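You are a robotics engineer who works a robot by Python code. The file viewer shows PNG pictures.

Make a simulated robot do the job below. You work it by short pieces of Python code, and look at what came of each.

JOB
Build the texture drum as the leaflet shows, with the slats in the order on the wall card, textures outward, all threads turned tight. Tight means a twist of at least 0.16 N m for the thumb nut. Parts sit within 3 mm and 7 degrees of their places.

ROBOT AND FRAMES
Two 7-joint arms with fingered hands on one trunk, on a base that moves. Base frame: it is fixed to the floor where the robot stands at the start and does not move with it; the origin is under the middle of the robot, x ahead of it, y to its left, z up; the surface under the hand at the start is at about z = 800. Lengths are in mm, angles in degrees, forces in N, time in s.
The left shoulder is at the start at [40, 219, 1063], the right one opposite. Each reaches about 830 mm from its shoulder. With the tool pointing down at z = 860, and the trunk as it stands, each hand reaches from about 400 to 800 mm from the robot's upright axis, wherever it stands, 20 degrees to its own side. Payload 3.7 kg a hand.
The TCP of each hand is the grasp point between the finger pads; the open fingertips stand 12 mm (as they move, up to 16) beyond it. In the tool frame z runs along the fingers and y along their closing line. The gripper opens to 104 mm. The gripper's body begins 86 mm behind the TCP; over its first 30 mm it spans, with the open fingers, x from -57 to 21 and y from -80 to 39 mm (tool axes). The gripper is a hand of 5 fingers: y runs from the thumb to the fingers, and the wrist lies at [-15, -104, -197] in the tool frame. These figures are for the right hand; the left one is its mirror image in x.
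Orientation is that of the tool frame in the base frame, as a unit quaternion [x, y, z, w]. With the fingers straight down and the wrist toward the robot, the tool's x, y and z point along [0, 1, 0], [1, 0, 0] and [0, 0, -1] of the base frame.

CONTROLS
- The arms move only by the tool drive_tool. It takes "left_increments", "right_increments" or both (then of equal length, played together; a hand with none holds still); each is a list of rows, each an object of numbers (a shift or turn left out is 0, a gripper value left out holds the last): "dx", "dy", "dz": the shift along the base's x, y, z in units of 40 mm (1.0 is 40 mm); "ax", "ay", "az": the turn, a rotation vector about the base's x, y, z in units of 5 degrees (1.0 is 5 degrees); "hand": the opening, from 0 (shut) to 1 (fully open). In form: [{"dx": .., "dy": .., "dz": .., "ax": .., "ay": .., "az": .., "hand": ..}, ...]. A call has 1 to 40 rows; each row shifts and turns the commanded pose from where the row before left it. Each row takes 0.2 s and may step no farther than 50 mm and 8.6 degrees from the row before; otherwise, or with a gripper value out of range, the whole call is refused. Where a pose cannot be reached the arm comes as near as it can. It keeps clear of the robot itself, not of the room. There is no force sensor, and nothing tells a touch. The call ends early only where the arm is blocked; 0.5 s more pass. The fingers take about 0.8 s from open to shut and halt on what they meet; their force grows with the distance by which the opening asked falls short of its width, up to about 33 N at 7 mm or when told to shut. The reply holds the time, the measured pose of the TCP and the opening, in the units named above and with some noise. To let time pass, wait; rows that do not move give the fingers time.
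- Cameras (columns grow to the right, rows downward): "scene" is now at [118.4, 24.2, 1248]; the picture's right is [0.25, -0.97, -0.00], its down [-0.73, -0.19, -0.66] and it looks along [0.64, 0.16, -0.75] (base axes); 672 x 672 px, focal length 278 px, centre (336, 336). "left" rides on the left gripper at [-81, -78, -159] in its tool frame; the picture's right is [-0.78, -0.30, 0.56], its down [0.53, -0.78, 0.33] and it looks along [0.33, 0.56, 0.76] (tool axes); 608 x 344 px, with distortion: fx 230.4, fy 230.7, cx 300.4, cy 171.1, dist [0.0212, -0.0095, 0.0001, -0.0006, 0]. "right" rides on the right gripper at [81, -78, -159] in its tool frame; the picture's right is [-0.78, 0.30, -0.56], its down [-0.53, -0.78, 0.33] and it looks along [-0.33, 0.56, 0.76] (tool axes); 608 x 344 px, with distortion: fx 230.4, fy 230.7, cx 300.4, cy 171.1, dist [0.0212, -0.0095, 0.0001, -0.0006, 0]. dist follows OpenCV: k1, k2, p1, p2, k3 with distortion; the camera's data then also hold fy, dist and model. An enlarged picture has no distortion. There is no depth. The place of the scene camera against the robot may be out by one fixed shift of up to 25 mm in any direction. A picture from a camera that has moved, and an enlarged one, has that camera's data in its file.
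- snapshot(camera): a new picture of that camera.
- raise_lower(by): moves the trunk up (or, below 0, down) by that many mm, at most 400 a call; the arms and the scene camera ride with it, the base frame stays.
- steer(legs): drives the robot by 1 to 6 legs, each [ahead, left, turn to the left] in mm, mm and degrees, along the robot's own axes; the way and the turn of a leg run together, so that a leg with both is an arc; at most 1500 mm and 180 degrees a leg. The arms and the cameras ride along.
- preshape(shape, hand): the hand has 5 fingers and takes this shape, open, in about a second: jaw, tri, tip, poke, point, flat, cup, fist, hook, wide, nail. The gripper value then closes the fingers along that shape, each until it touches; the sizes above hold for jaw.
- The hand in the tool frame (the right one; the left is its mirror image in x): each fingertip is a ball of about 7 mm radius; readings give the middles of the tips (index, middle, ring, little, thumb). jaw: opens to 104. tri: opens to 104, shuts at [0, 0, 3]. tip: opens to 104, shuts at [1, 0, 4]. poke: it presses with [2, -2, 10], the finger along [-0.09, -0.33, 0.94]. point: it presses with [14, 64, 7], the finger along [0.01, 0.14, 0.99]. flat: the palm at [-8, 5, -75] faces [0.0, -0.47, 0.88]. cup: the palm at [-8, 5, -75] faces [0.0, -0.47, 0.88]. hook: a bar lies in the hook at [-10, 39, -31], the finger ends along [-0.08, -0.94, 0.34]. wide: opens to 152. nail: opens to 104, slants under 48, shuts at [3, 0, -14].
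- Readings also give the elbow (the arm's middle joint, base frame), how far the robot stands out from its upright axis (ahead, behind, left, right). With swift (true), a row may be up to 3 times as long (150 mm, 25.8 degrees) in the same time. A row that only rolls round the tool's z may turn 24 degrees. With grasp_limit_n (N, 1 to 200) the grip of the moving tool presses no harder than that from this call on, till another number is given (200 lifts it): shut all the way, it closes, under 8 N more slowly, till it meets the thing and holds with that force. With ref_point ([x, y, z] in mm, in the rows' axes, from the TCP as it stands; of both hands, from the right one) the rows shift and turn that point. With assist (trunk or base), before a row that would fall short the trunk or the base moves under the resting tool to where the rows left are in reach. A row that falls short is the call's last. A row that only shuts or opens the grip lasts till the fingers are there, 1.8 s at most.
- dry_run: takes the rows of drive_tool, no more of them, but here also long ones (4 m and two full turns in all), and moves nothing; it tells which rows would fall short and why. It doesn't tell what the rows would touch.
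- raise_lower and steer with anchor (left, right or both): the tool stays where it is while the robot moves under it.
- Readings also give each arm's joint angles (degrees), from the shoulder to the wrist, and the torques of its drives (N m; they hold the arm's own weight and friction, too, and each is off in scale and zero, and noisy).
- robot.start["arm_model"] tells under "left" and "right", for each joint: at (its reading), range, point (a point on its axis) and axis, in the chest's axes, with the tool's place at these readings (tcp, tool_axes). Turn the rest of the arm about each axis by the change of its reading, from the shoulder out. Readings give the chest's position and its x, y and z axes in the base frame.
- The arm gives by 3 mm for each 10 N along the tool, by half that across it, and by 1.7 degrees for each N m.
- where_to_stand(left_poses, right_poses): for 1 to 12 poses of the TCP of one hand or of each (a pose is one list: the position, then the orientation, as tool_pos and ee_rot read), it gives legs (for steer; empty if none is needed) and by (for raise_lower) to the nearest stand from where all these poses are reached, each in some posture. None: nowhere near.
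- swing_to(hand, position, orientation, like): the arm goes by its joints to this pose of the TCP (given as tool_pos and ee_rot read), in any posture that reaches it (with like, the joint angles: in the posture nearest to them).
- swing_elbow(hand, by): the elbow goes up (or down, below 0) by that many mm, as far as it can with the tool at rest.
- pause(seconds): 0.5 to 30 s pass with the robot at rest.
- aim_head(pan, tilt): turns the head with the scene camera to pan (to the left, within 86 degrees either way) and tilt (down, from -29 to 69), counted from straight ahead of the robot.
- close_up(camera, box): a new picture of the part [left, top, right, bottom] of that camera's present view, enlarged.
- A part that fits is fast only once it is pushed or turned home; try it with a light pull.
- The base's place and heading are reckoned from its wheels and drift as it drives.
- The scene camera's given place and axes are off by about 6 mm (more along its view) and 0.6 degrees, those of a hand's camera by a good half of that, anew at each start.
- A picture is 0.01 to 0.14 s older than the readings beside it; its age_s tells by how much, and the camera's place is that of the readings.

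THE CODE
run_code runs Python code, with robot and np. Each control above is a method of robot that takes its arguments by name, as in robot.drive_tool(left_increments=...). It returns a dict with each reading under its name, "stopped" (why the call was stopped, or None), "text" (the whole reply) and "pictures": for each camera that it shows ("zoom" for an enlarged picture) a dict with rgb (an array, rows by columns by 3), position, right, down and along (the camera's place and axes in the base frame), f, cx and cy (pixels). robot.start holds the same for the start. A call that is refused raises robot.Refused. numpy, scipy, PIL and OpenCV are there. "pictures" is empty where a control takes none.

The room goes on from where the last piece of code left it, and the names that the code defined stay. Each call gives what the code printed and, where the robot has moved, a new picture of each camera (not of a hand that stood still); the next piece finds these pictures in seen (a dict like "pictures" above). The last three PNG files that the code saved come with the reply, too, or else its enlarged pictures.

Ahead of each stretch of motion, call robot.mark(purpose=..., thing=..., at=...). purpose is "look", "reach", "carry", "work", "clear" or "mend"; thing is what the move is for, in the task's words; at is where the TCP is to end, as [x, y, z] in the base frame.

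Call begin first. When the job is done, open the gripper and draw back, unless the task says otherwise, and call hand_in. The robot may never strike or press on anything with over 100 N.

Request:
begin()

```text
The code runs in /workdir/runs/start0.
t: 0.0
left_tool_pos: [534.3, 198.0, 1061.8]
left_ee_rot: [0.707, 0.708, 0.0, -0.001]
left_width: 103.5
left_shape: jaw
left_fingertips: [[-6.2, 58.1, 3.5], [11.3, 59.3, 4.3], [28.4, 59.9, 0.2], [43.4, 57.5, -19.6], [0.6, -58.3, 2.1]]
left_joint angles: [84.7, 33.9, -42.2, 96.8, 56.1, -111.1, 41.6]
left_joint torques: [11.86, 1.22, 4.43, 2.45, -0.43, 0.72, -0.25]
left_elbow: [311.5, 387.1, 1055.7]
right_tool_pos: [498.5, -225.0, 1103.1]
right_ee_rot: [0.707, 0.707, -0.001, -0.001]
right_width: 103.7
right_shape: jaw
right_fingertips: [[5.8, 57.9, 3.4], [-11.1, 58.9, 4.0], [-28.0, 58.8, -0.3], [-43.0, 56.8, -18.5], [0.2, -59.7, 2.2]]
right_joint angles: [97.5, 43.4, -52.2, 99.5, -109.1, 108.7, -134.2]
right_joint torques: [13.01, -0.97, 4.1, 0.06, -0.65, -0.6, 0.13]
right_elbow: [278.5, -427.5, 1104.9]
trunk travel left (down, up): [-300.0, 171.0]
robot x, y, heading: [2.8, 1.1, 0.1]
stands out: [611.0, 398.0, 464.0, 505.0]
chest position: [1.8, 0.8, 1062.8]
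chest axes: [[1.0, 0.0, -0.0021], [0.0, 1.0, 0.0002], [0.0021, -0.0002, 1.0]]
head pan, tilt: [14.3, 48.5]
at 0 s; pictures: scene, right, left
```

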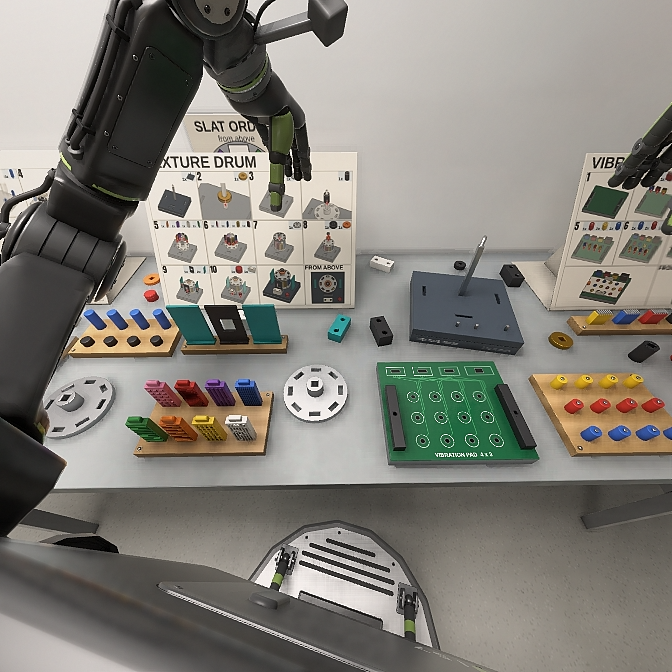

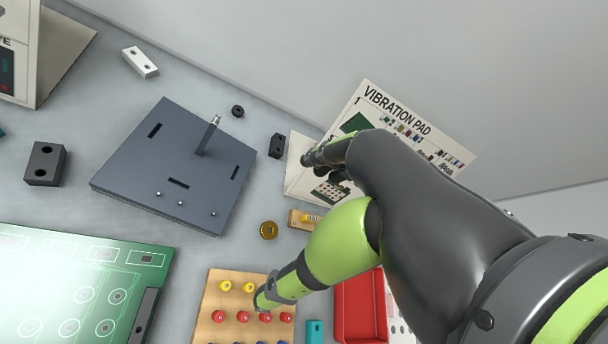

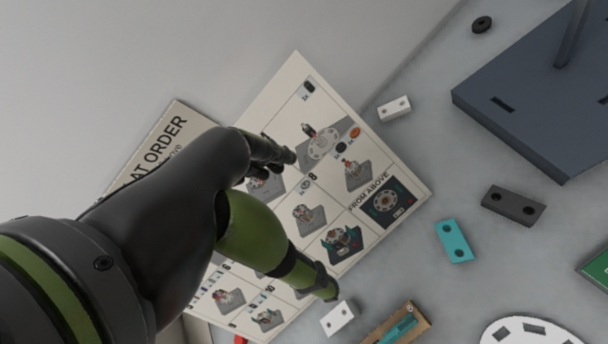

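```python
import numpy as np
from PIL import Image
print(robot.start.keys())
print(robot.start['arm_model'])
def save(r,name,cam='zoom'):
    Image.fromarray(r['pictures'][cam]['rgb']).save(name)
r=robot.close_up(camera='scene',box=[140,140,365,315]); save(r,'a.png')
print(r['text']); print({k:(v if k!='rgb' else v.shape) for k,v in r['pictures']['zoom'].items()})
r=robot.close_up(camera='scene',box=[30,270,360,470]); save(r,'b.png')
r=robot.close_up(camera='scene',box=[340,220,672,480]); save(r,'c.png')
```

```text
dict_keys(['stopped', 'text', 't', 'left_tool_pos', 'left_ee_rot', 'left_width', 'left_shape', 'left_fingertips', 'left_joint angles', 'left_joint torques', 'left_elbow', 'right_tool_pos', 'right_ee_rot', 'right_width', 'right_shape', 'right_fingertips', 'right_joint angles', 'right_joint torques', 'right_elbow', 'trunk travel left (down, up)', 'robot x, y, heading', 'stands out', 'chest position', 'chest axes', 'head pan, tilt', 'pictures', 'arm_model'])
{'left': {'at': [84.75, 33.93, -42.18, 96.77, 56.14, -111.06, 41.56], 'range': [[-66.0, 170.0], [-23.0, 147.0], [-147.0, 147.0], [2.0, 144.0], [-164.0, 164.0], [-115.0, 115.0], [-172.0, 172.0]], 'point': [[37.7, 150.8, 0.6], [37.7, 219.3, 0.6], [116.4, 272.4, -6.4], [308.7, 385.2, -8.8], [357.9, 337.0, 57.7], [425.4, 213.8, 198.8], [458.7, 213.8, 155.0]], 'axis': [[0.0, -1.0, 0.0002], [0.0894, 0.0002, 0.996], [-0.8264, -0.5581, 0.0743], [0.3519, -0.615, -0.7057], [-0.3391, 0.6189, -0.7084], [-0.5285, -0.7484, -0.4009], [-0.6044, 0.0001, 0.7967]], 'slides': [False, False, False, False, False, False, False], 'tcp': [530.5, 198.8, 1.9], 'tool_axes': [[-0.0001, 1.0, -0.0002], [1.0, 0.0001, 0.0033], [0.0033, -0.0002, -1.0]]}, 'right': {'at': [97.48, 43.41, -52.22, 99.46, -109.11, 108.67, -134.19], 'range': [[-66.0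, 170.0], [-23.0, 147.0], [-147.0, 147.0], [2.0, 144.0], [-164.0, 164.0], [-115.0, 115.0], [-172.0, 172.0]], 'point': [[37.7, -150.4, 0.7], [37.7, -218.9, 0.7], [106.3, -284.3, 9.9], [275.3, -425.5, 44.8], [322.2, -373.5, 110.2], [388.4, -238.2, 240.4], [421.7, -238.2, 196.6]], 'axis': [[0.0, -1.0, 0.0002], [0.1322, -0.0002, -0.9912], [0.72, -0.6873, 0.0962], [-0.5219, -0.4449, 0.7278], [0.3328, 0.6794, 0.654], [-0.5712, 0.697, -0.4334], [0.6043, -0.0002, -0.7967]], 'slides': [False, False, False, False, False, False, False], 'tcp': [493.5, -223.2, 43.5], 'tool_axes': [[0.0001, 1.0, -0.0002], [1.0, -0.0001, 0.0031], [0.0031, -0.0002, -1.0]]}}
2.99 times; it has an f, cx and cy of its own
{'position': array([ 118.4,   24.2, 1248. ]), 'right': array([ 2.475e-01, -9.689e-01, -7.000e-04]), 'down': array([-0.7271, -0.1853, -0.661 ]), 'along': array([ 0.6403,  0.1641, -0.7504]), 'f': 831.5, 'cx': 585.4, 'cy': 660.1, 'age_s': 0.04, 'rgb': (672, 672, 3)}
at 0 s; pictures: a.png, b.png, c.png
```

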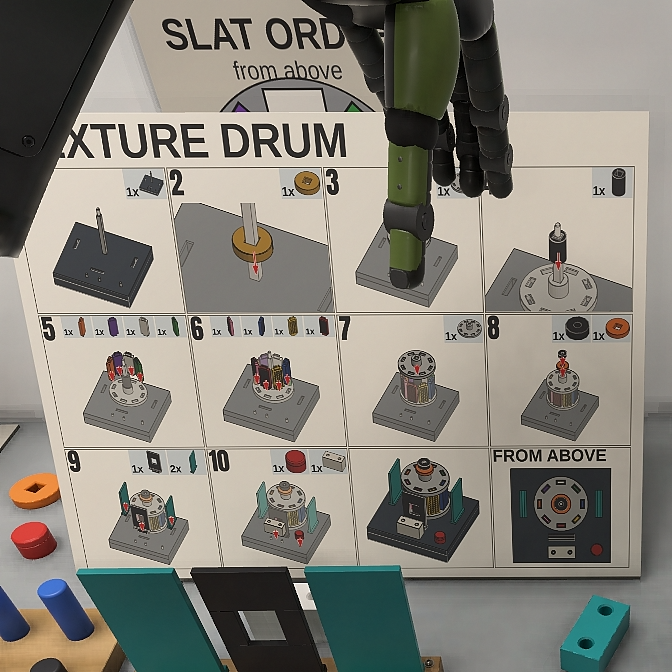

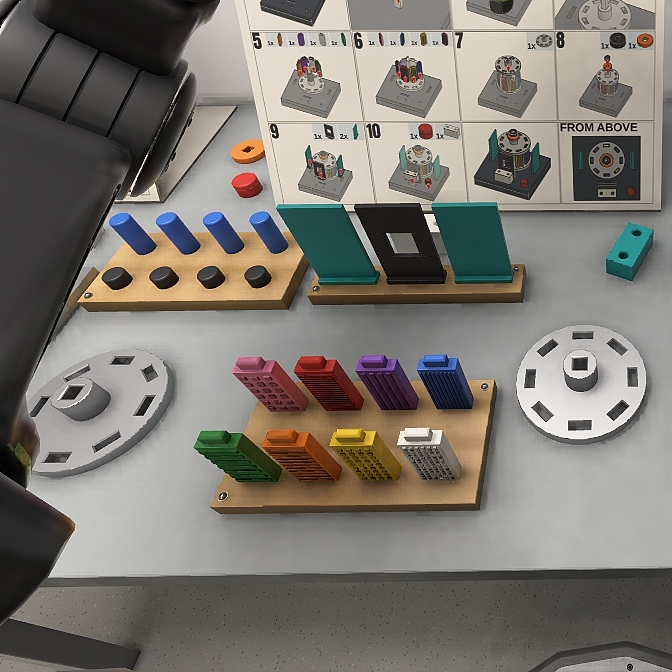

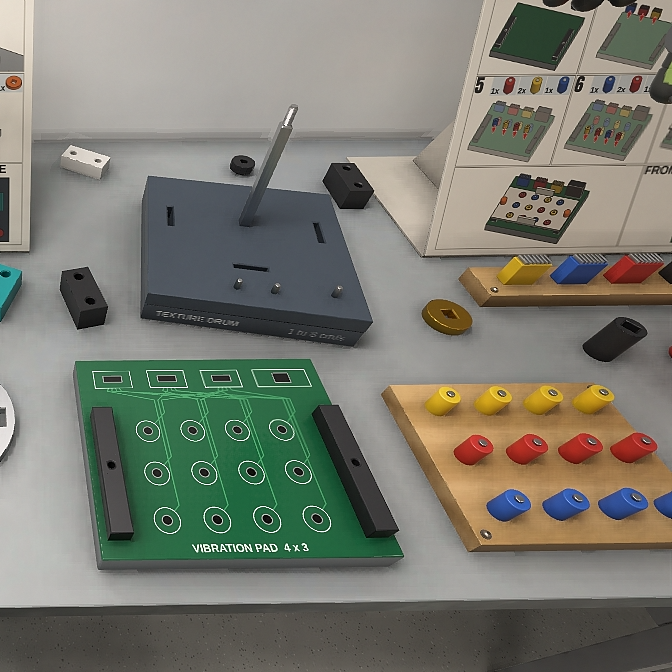

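```python
def cu(box,name,cam='scene',up=1):
    r=robot.close_up(camera=cam,box=box)
    im=Image.fromarray(r['pictures']['zoom']['rgb'])
    if up!=1: im=im.resize((int(im.width*up),int(im.height*up)),Image.LANCZOS)
    im.save(name); return r['pictures']['zoom']
cu([150,165,260,275],'a.png',up=1.6)
cu([250,165,360,275],'b.png',up=1.6)
cu([155,215,265,325],'c.png',up=1.6)
```

```text
at 0 s; pictures: a.png, b.png, c.png
```

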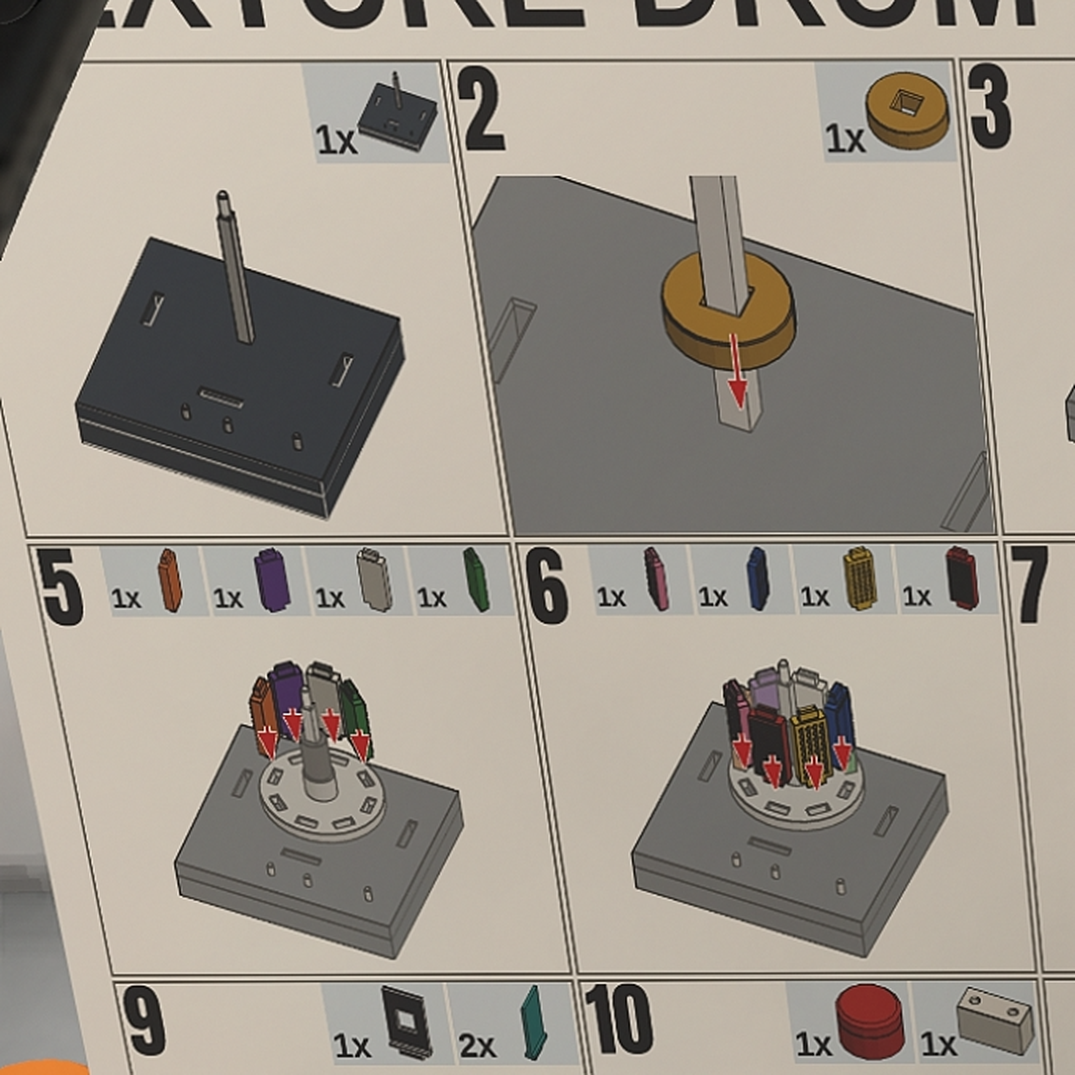

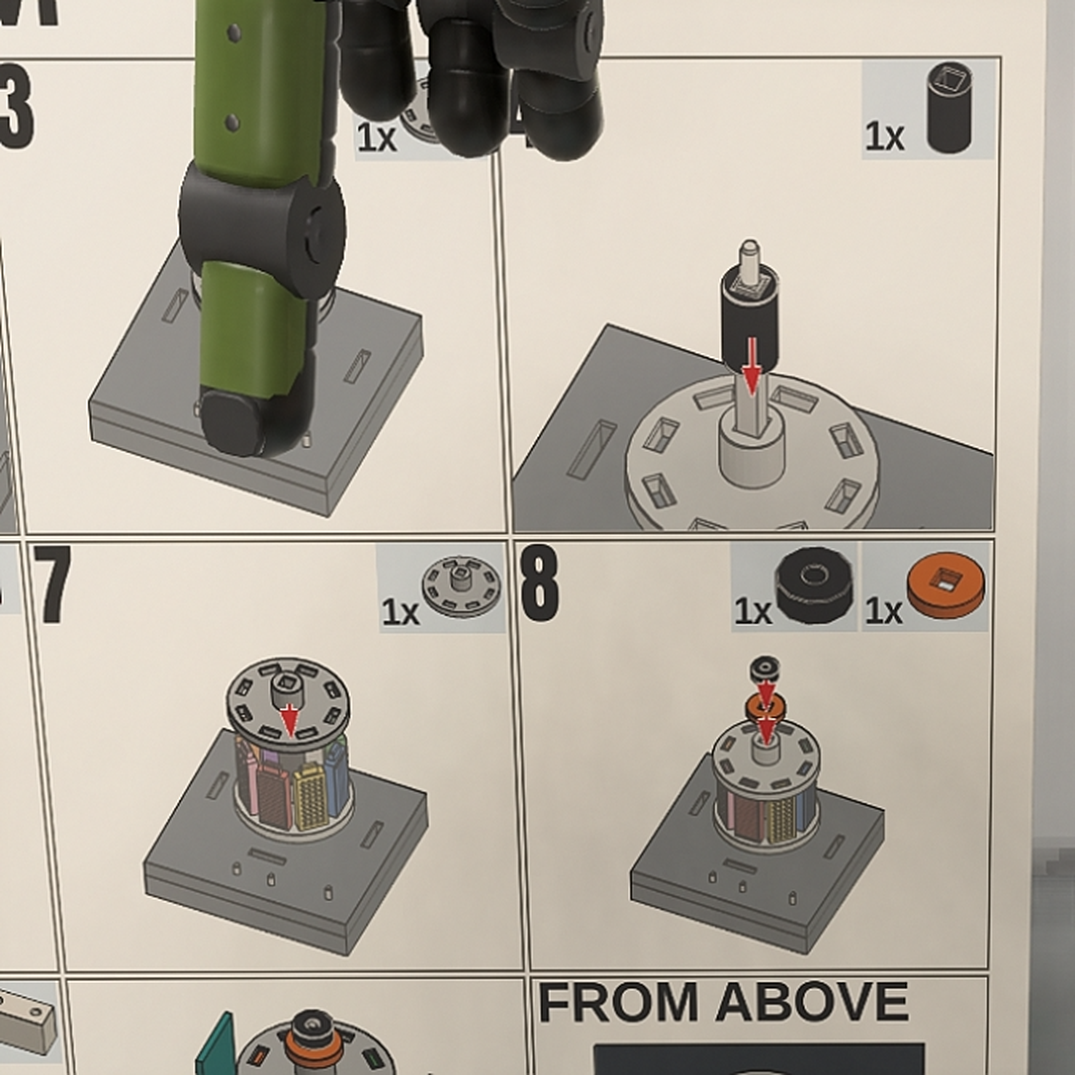

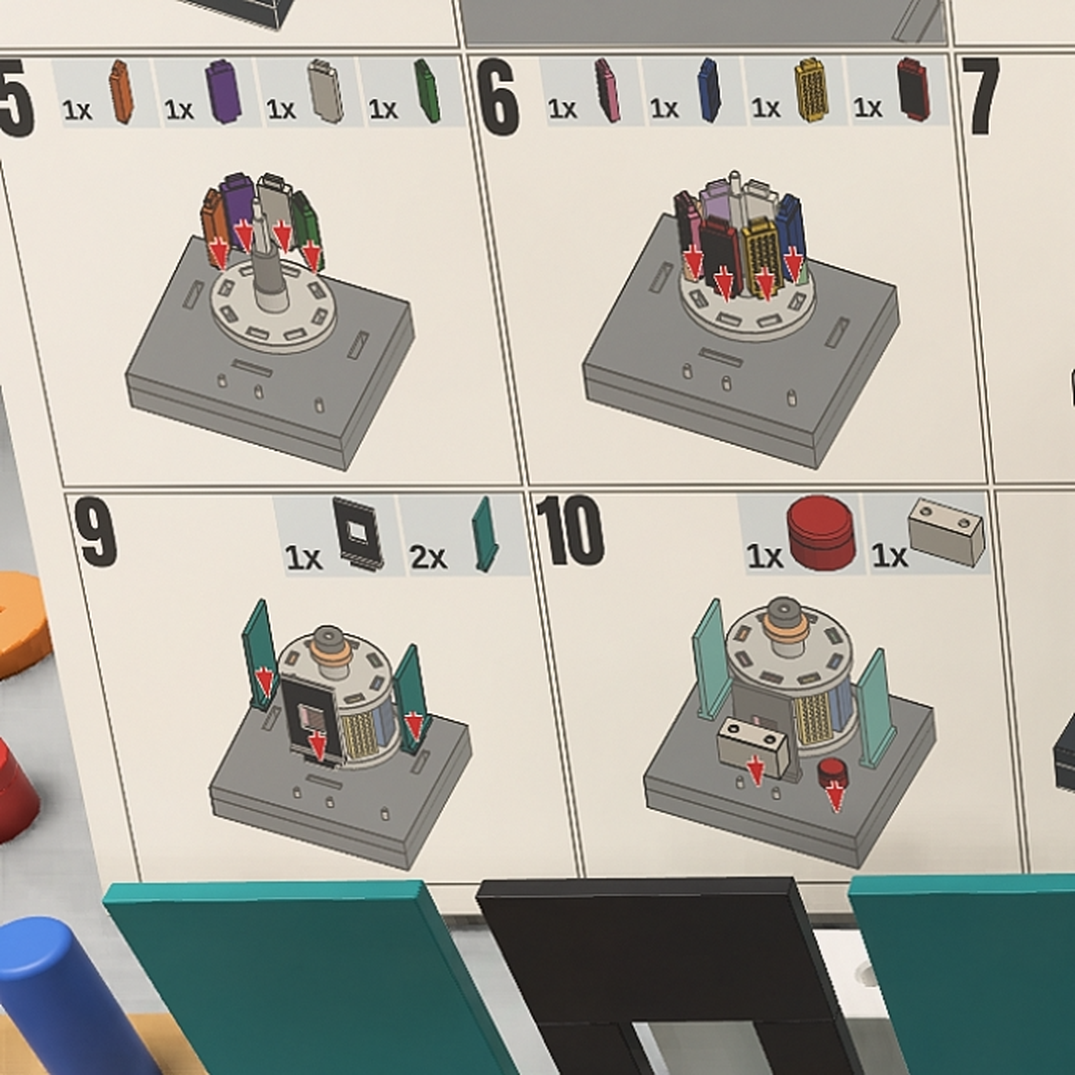

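```python
cu([250,215,360,325],'a.png',up=1.6)
cu([255,255,315,315],'b.png',up=1.6)
cu([300,255,360,315],'c.png',up=1.6)
```

```text
at 0 s; pictures: a.png, b.png, c.png
```

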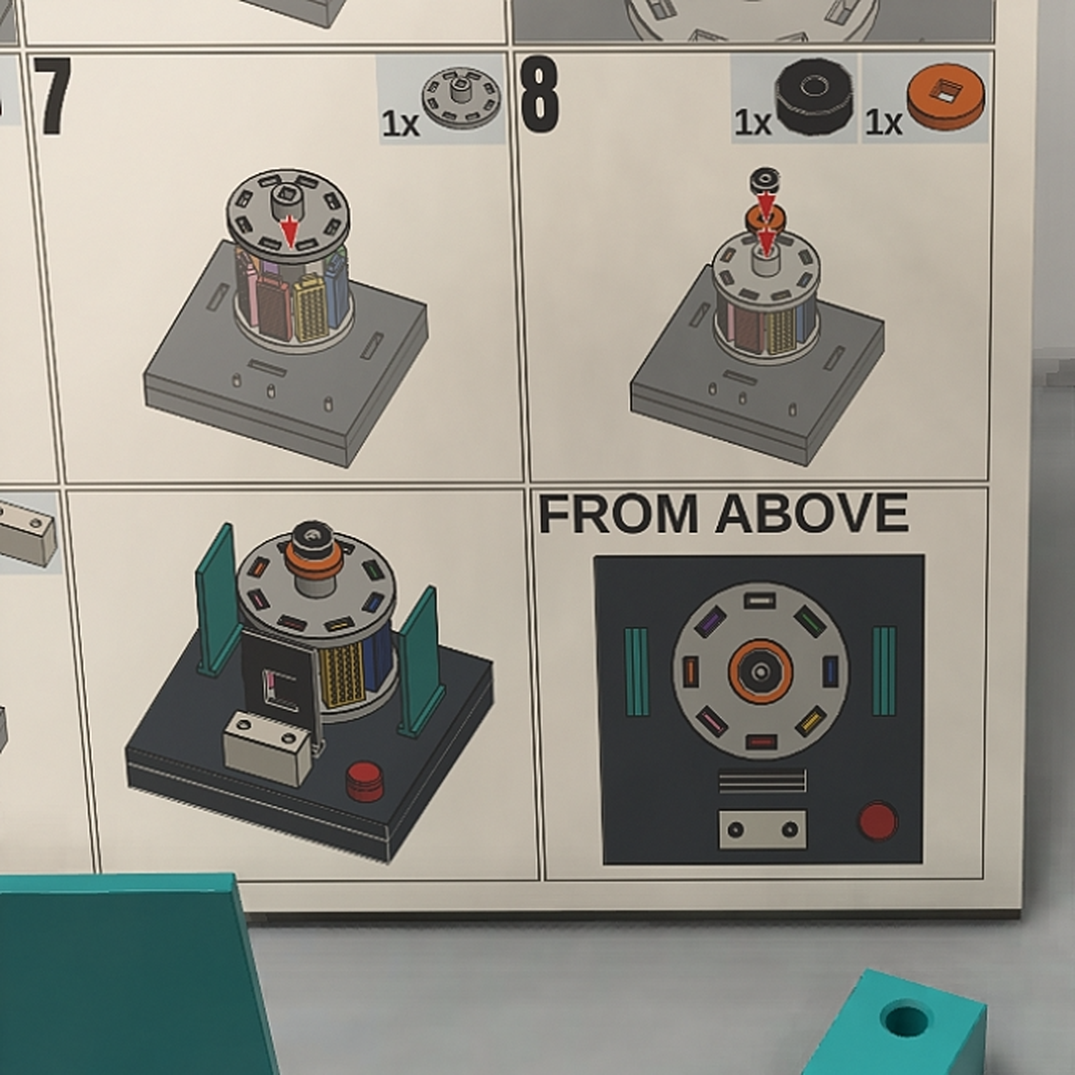

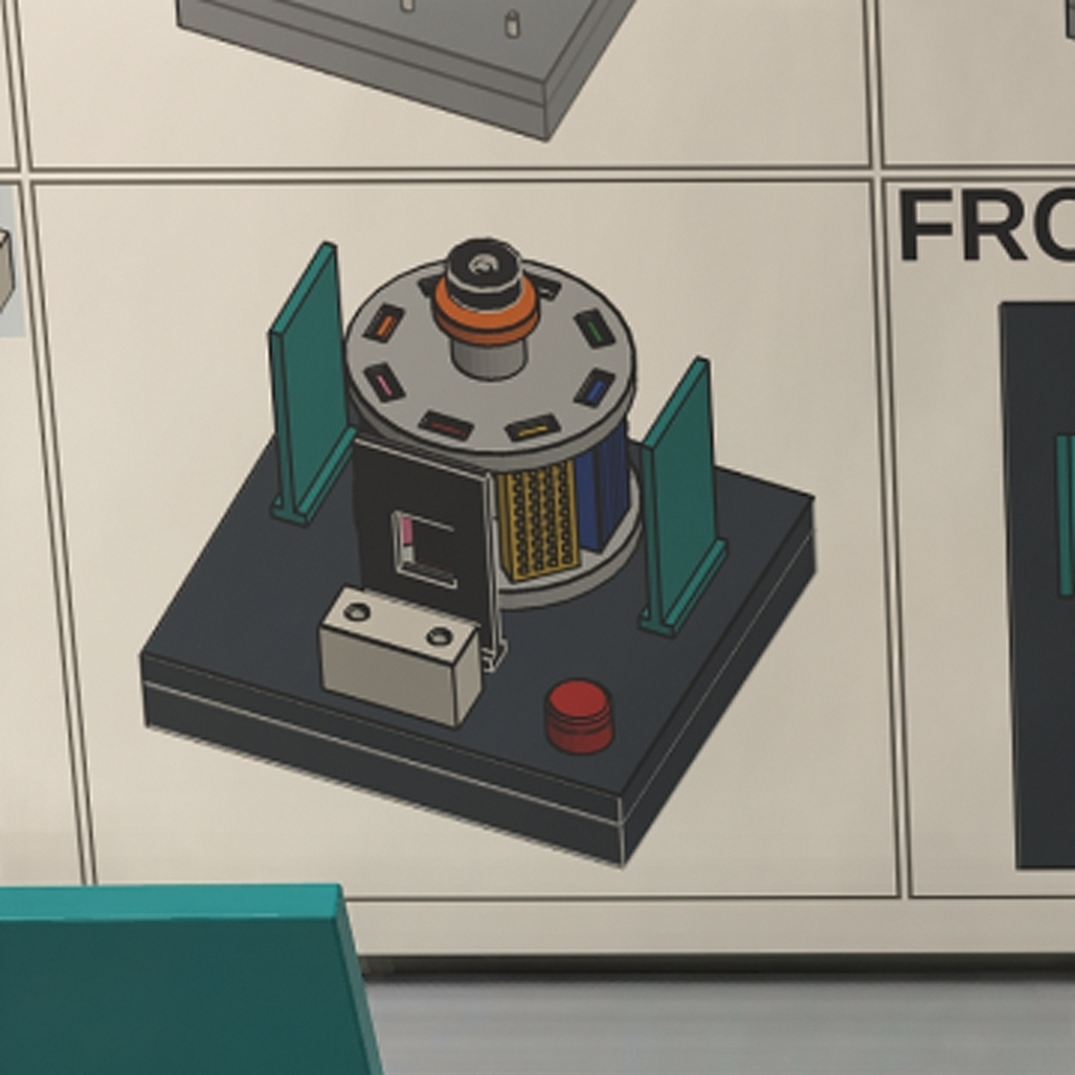

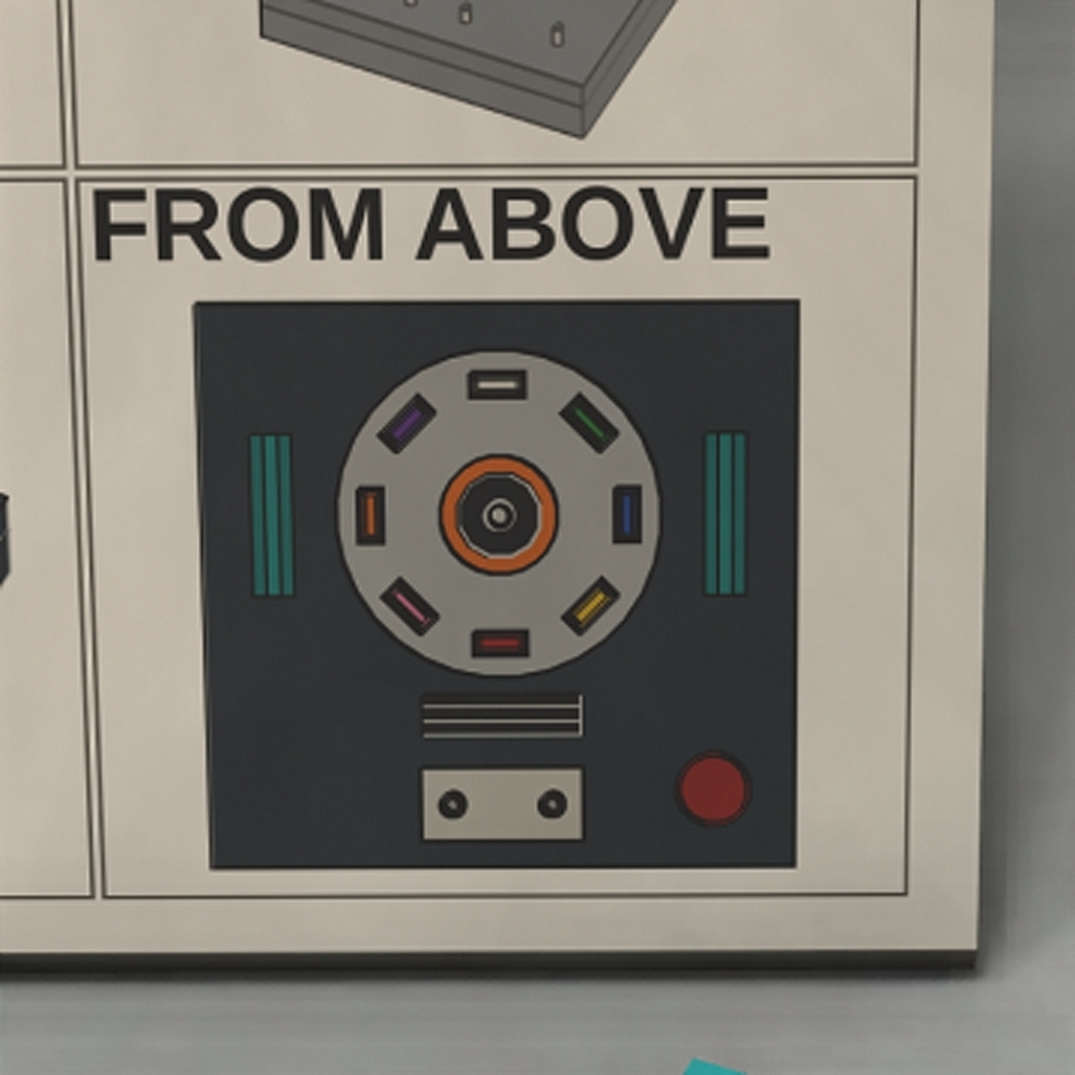

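```python
cu([400,225,535,360],'a.png',up=1.6)
cu([265,345,365,445],'b.png',up=1.6)
cu([30,355,130,455],'c.png',up=1.6)
```

```text
at 0 s; pictures: a.png, b.png, c.png
```

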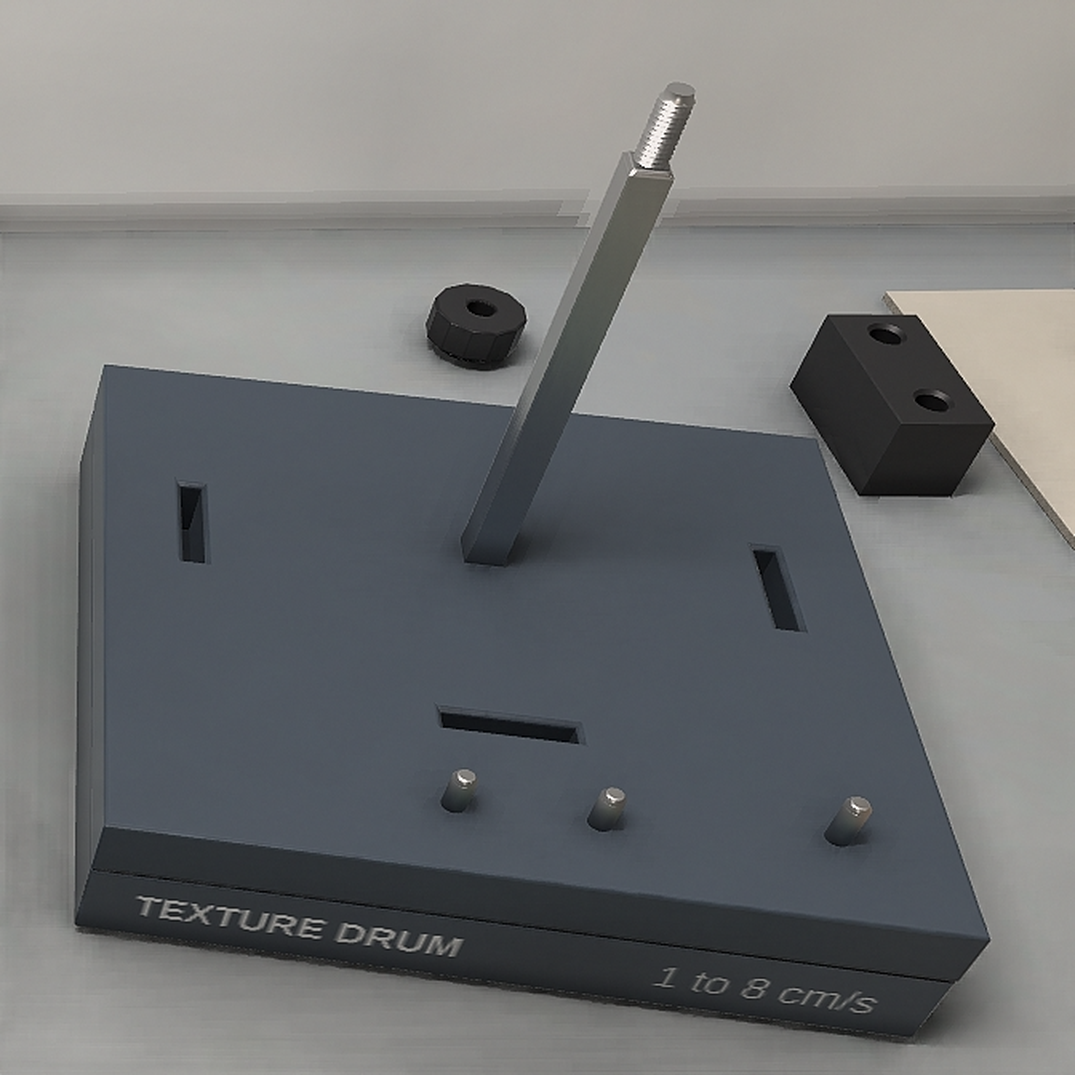

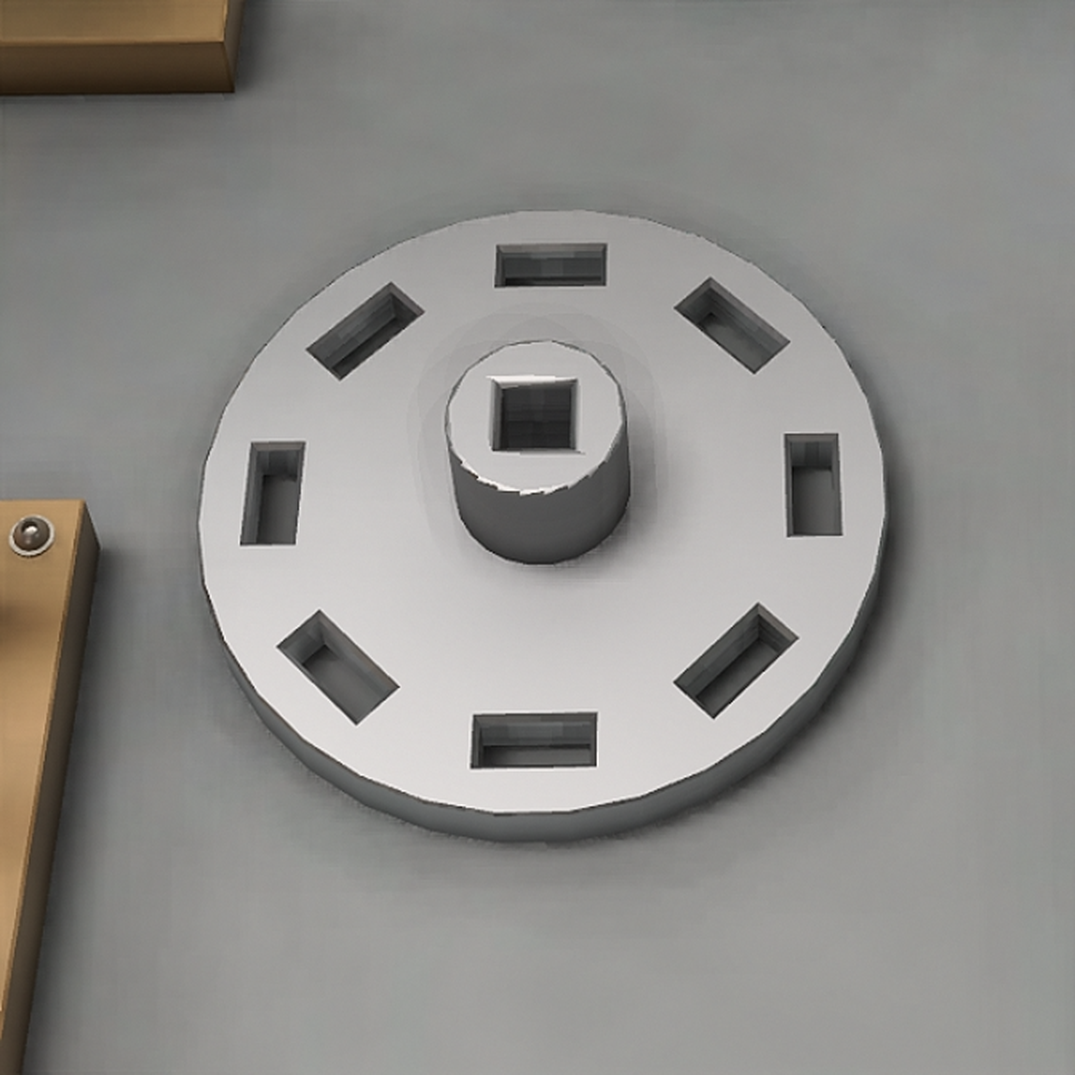

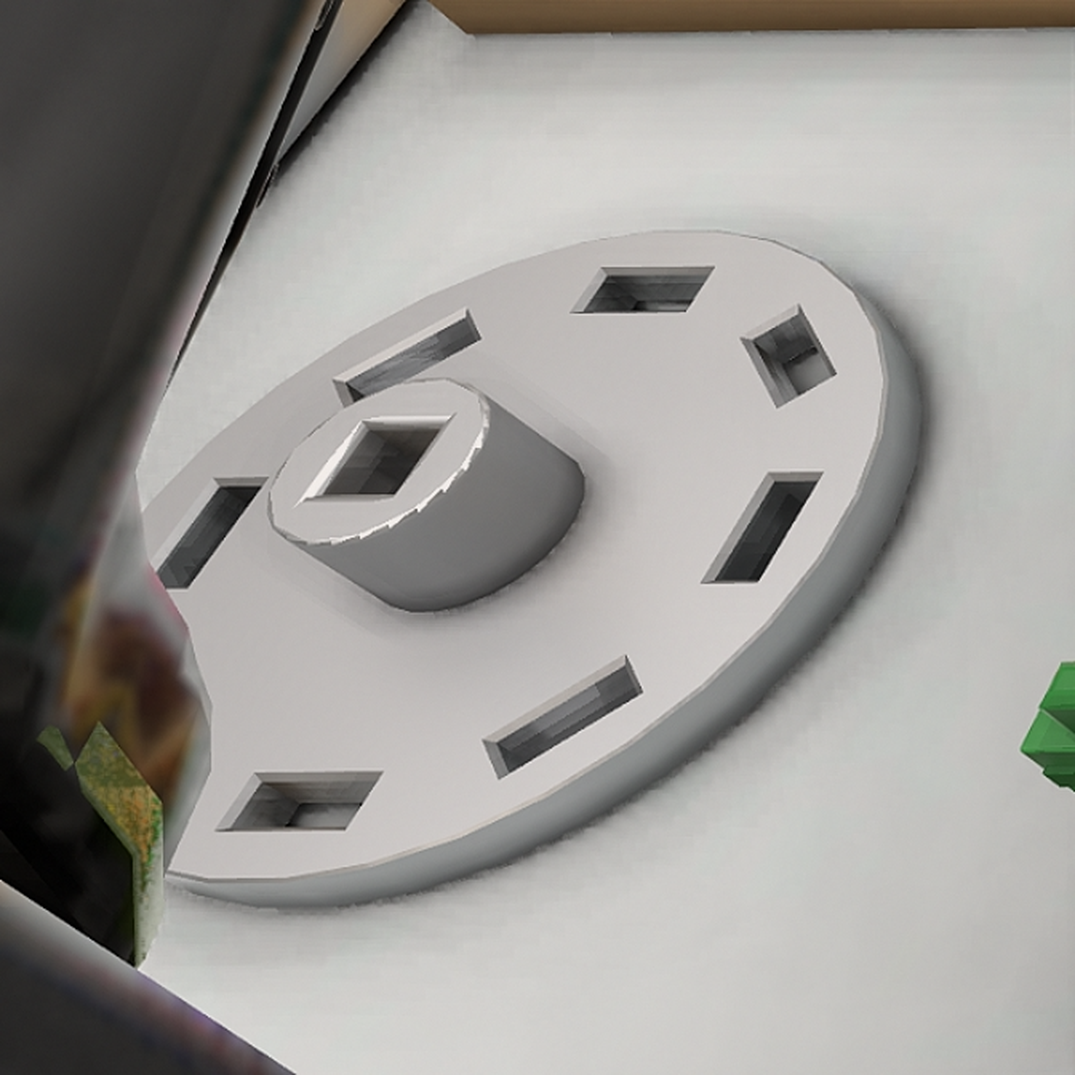

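```python
cu([120,340,280,480],'a.png',up=1.6)
cu([135,260,295,380],'b.png',up=1.6)
cu([175,90,295,180],'c.png',up=1.3)
```

```text
at 0 s; pictures: a.png, b.png, c.png
```

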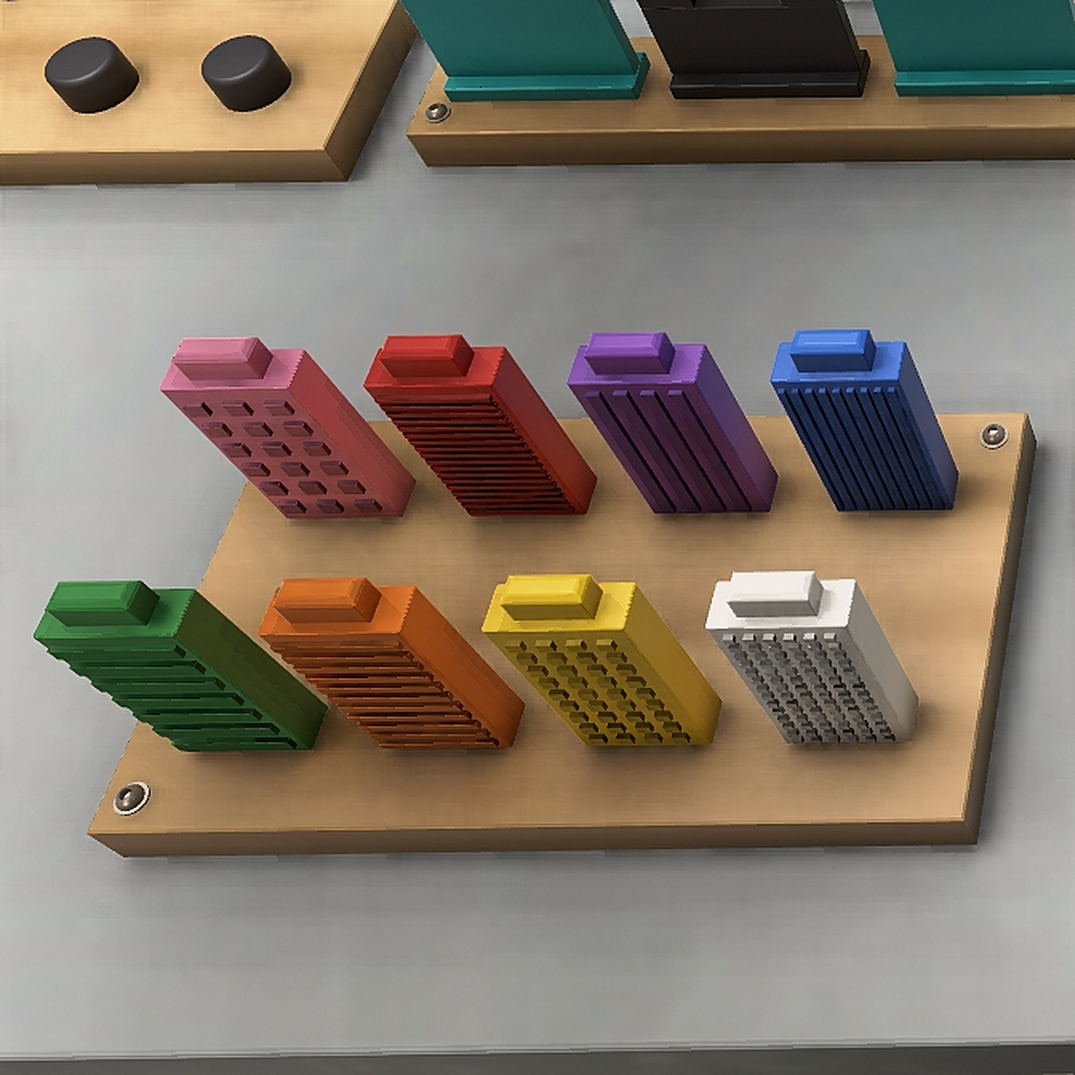

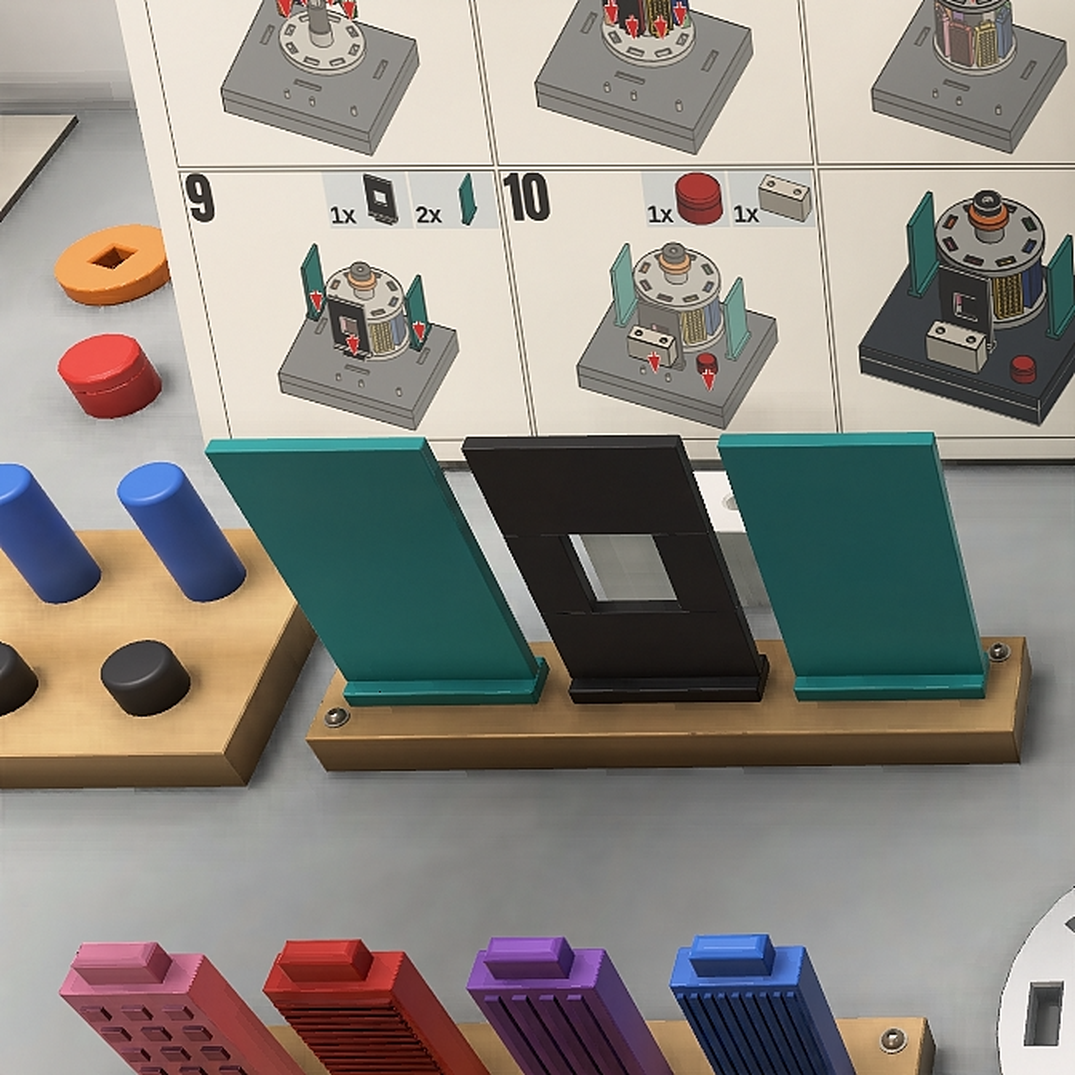

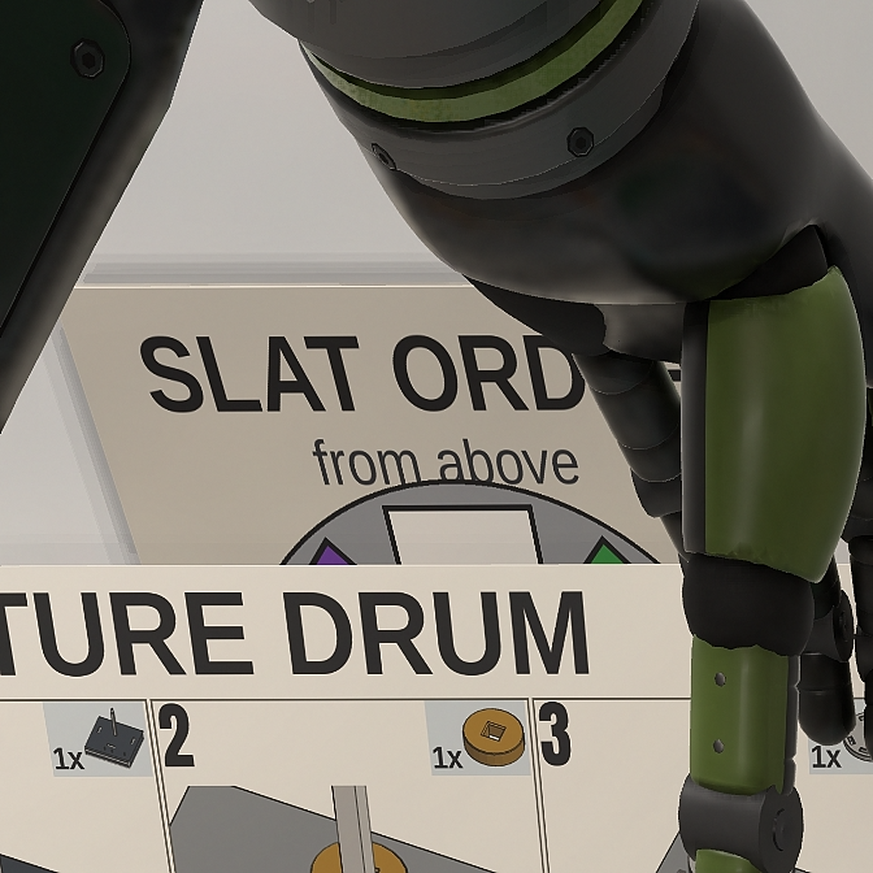

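```python
import cv2, pickle, json
from scipy.spatial.transform import Rotation as Rot
from PIL import ImageDraw
np.set_printoptions(precision=2,suppress=True,linewidth=160)
def ray(p,u,v):
    if 'dist' in p and p['dist'] is not None:
        K=np.array([[p['f'],0,p['cx']],[0,p.get('fy',p['f']),p['cy']],[0,0,1]])
        x,y=cv2.undistortPoints(np.array([[[u,v]]],float),K,np.array(p['dist'],float))[0,0]
    else:
        x,y=(u-p['cx'])/p['f'],(v-p['cy'])/p['f']
    d=np.array(p['along'])+x*np.array(p['right'])+y*np.array(p['down'])
    return np.array(p['position'],float),d/np.linalg.norm(d)
def onz(p,u,v,z):
    o,d=ray(p,u,v); return o+d*(z-o[2])/d[2]
def proj(p,X):
    X=np.atleast_2d(np.array(X,float))-np.array(p['position'])
    a=X@np.array(p['along']); x=X@np.array(p['right'])/a; y=X@np.array(p['down'])/a
    if 'dist' in p and p['dist'] is not None:
        k1,k2,p1,p2,k3=p['dist']; r2=x*x+y*y; s=1+k1*r2+k2*r2**2+k3*r2**3
        x,y=x*s+2*p1*x*y+p2*(r2+2*x*x), y*s+p1*(r2+2*y*y)+2*p2*x*y
    return np.stack([p['cx']+p['f']*x,p['cy']+p.get('fy',p['f'])*y],1).squeeze()
def tri(*rays):
    A=np.zeros((3,3));b=np.zeros(3)
    for o,d in rays:
        M=np.eye(3)-np.outer(d,d);A+=M;b+=M@o
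    X=np.linalg.solve(A,b)
    return X,[float(np.linalg.norm(np.cross(X-o,d))) for o,d in rays]
for k,p in robot.start['pictures'].items(): print(k,{a:b for a,b in p.items() if a!='rgb'})
S0=robot.start['pictures']
zr=cu([60,60,300,260],'a.png','right',up=1.6); print(zr['rgb'].shape, zr['f'])
zl=cu([360,0,608,250],'b.png','left',up=1.6); print(zl['rgb'].shape)
zl2=cu([220,250,460,344],'c.png','left',up=1.6)
```

```text
scene {'position': array([ 118.4,   24.2, 1248. ]), 'right': array([ 0.25, -0.97, -0.  ]), 'down': array([-0.73, -0.19, -0.66]), 'along': array([ 0.64,  0.16, -0.75]), 'f': 278.4, 'cx': 336.0, 'cy': 336.0, 'age_s': 0.04}
right {'position': array([ 420.1, -140.6, 1261.5]), 'right': array([ 0.3 , -0.78,  0.56]), 'down': array([-0.78, -0.53, -0.33]), 'along': array([ 0.56, -0.33, -0.76]), 'f': 230.4, 'cx': 300.4, 'cy': 171.1, 'fy': 230.7, 'dist': array([ 0.02, -0.01,  0.  , -0.  ,  0.  ]), 'model': 'radial', 'age_s': 0.033}
left {'position': array([ 456.6,  117.8, 1219.4]), 'right': array([-0.3 , -0.78, -0.56]), 'down': array([-0.78,  0.54, -0.33]), 'along': array([ 0.55,  0.33, -0.76]), 'f': 230.4, 'cx': 300.4, 'cy': 171.1, 'fy': 230.7, 'dist': array([ 0.02, -0.01,  0.  , -0.  ,  0.  ]), 'model': 'radial', 'age_s': 0.043}
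(346, 608, 3) 400.1
(346, 608, 3)
at 0 s; pictures: a.png, b.png, c.png
```

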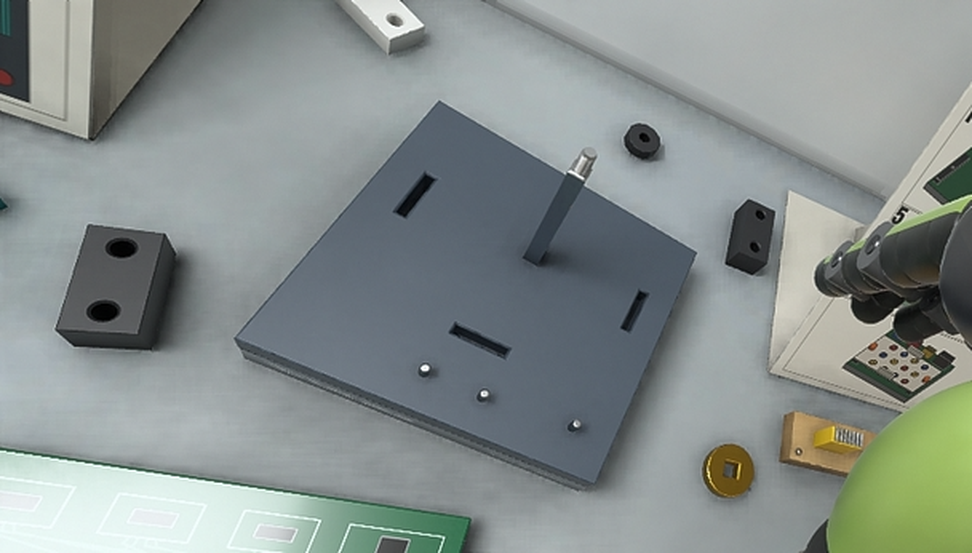

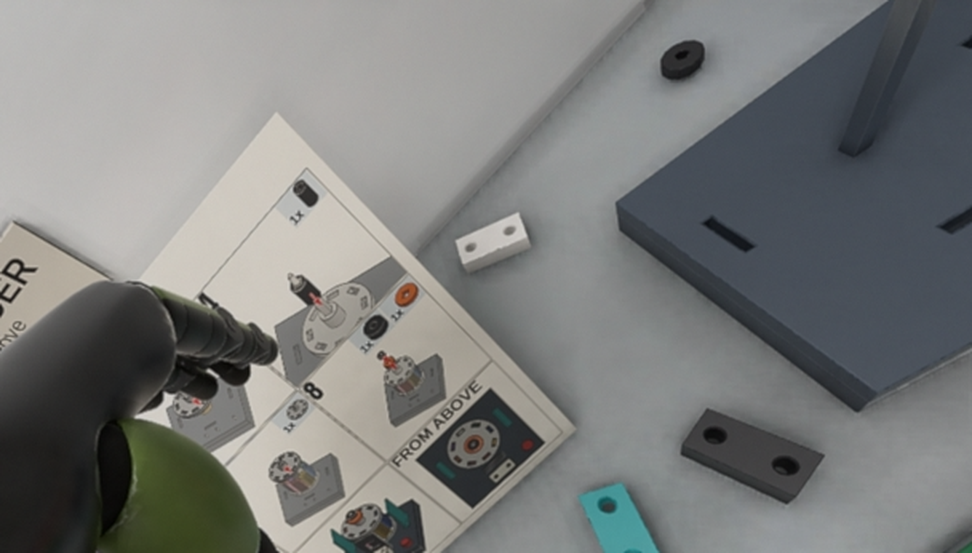

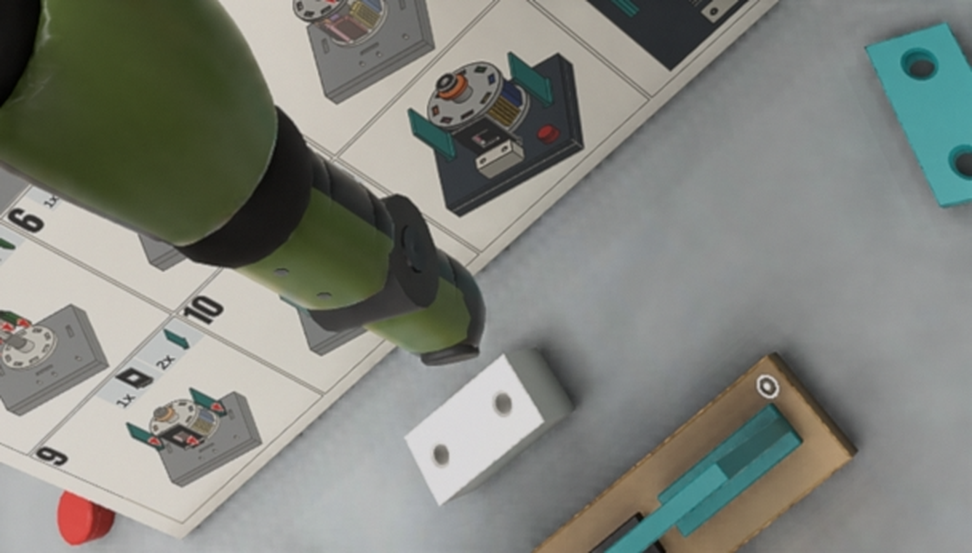

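```python
PIC={}
def Z(name,cam,box,up=1.6,save=True):
    r=robot.close_up(camera=cam,box=[float(b) for b in box]); p=dict(r['pictures']['zoom'])
    p['cam']=cam
    im=Image.fromarray(p['rgb']); w,h=im.size
    W,H=int(round(w*up)),int(round(h*up))
    im=im.resize((W,H),Image.LANCZOS)
    p['rgb0']=p['rgb']; p['rgb']=np.array(im); s=W/w
    p['f']*=s; p['cx']=(p['cx']+.5)*s-.5; p['cy']=(p['cy']+.5)*s-.5
    PIC[name]=p
    if save: im.save(name+'.png')
    return p
Z('r0base','right',[75,85,275,245],up=2.4)
Z('l0base','left',[440,0,608,195],up=2.4)
Z('s0base','scene',[400,225,535,360],up=1.6)
r=robot.snapshot(camera='left'); print(r.keys())
```

```text
dict_keys(['stopped', 'text', 'taken', 'pictures'])
at 0 s; pictures: r0base.png, l0base.png, s0base.png
```

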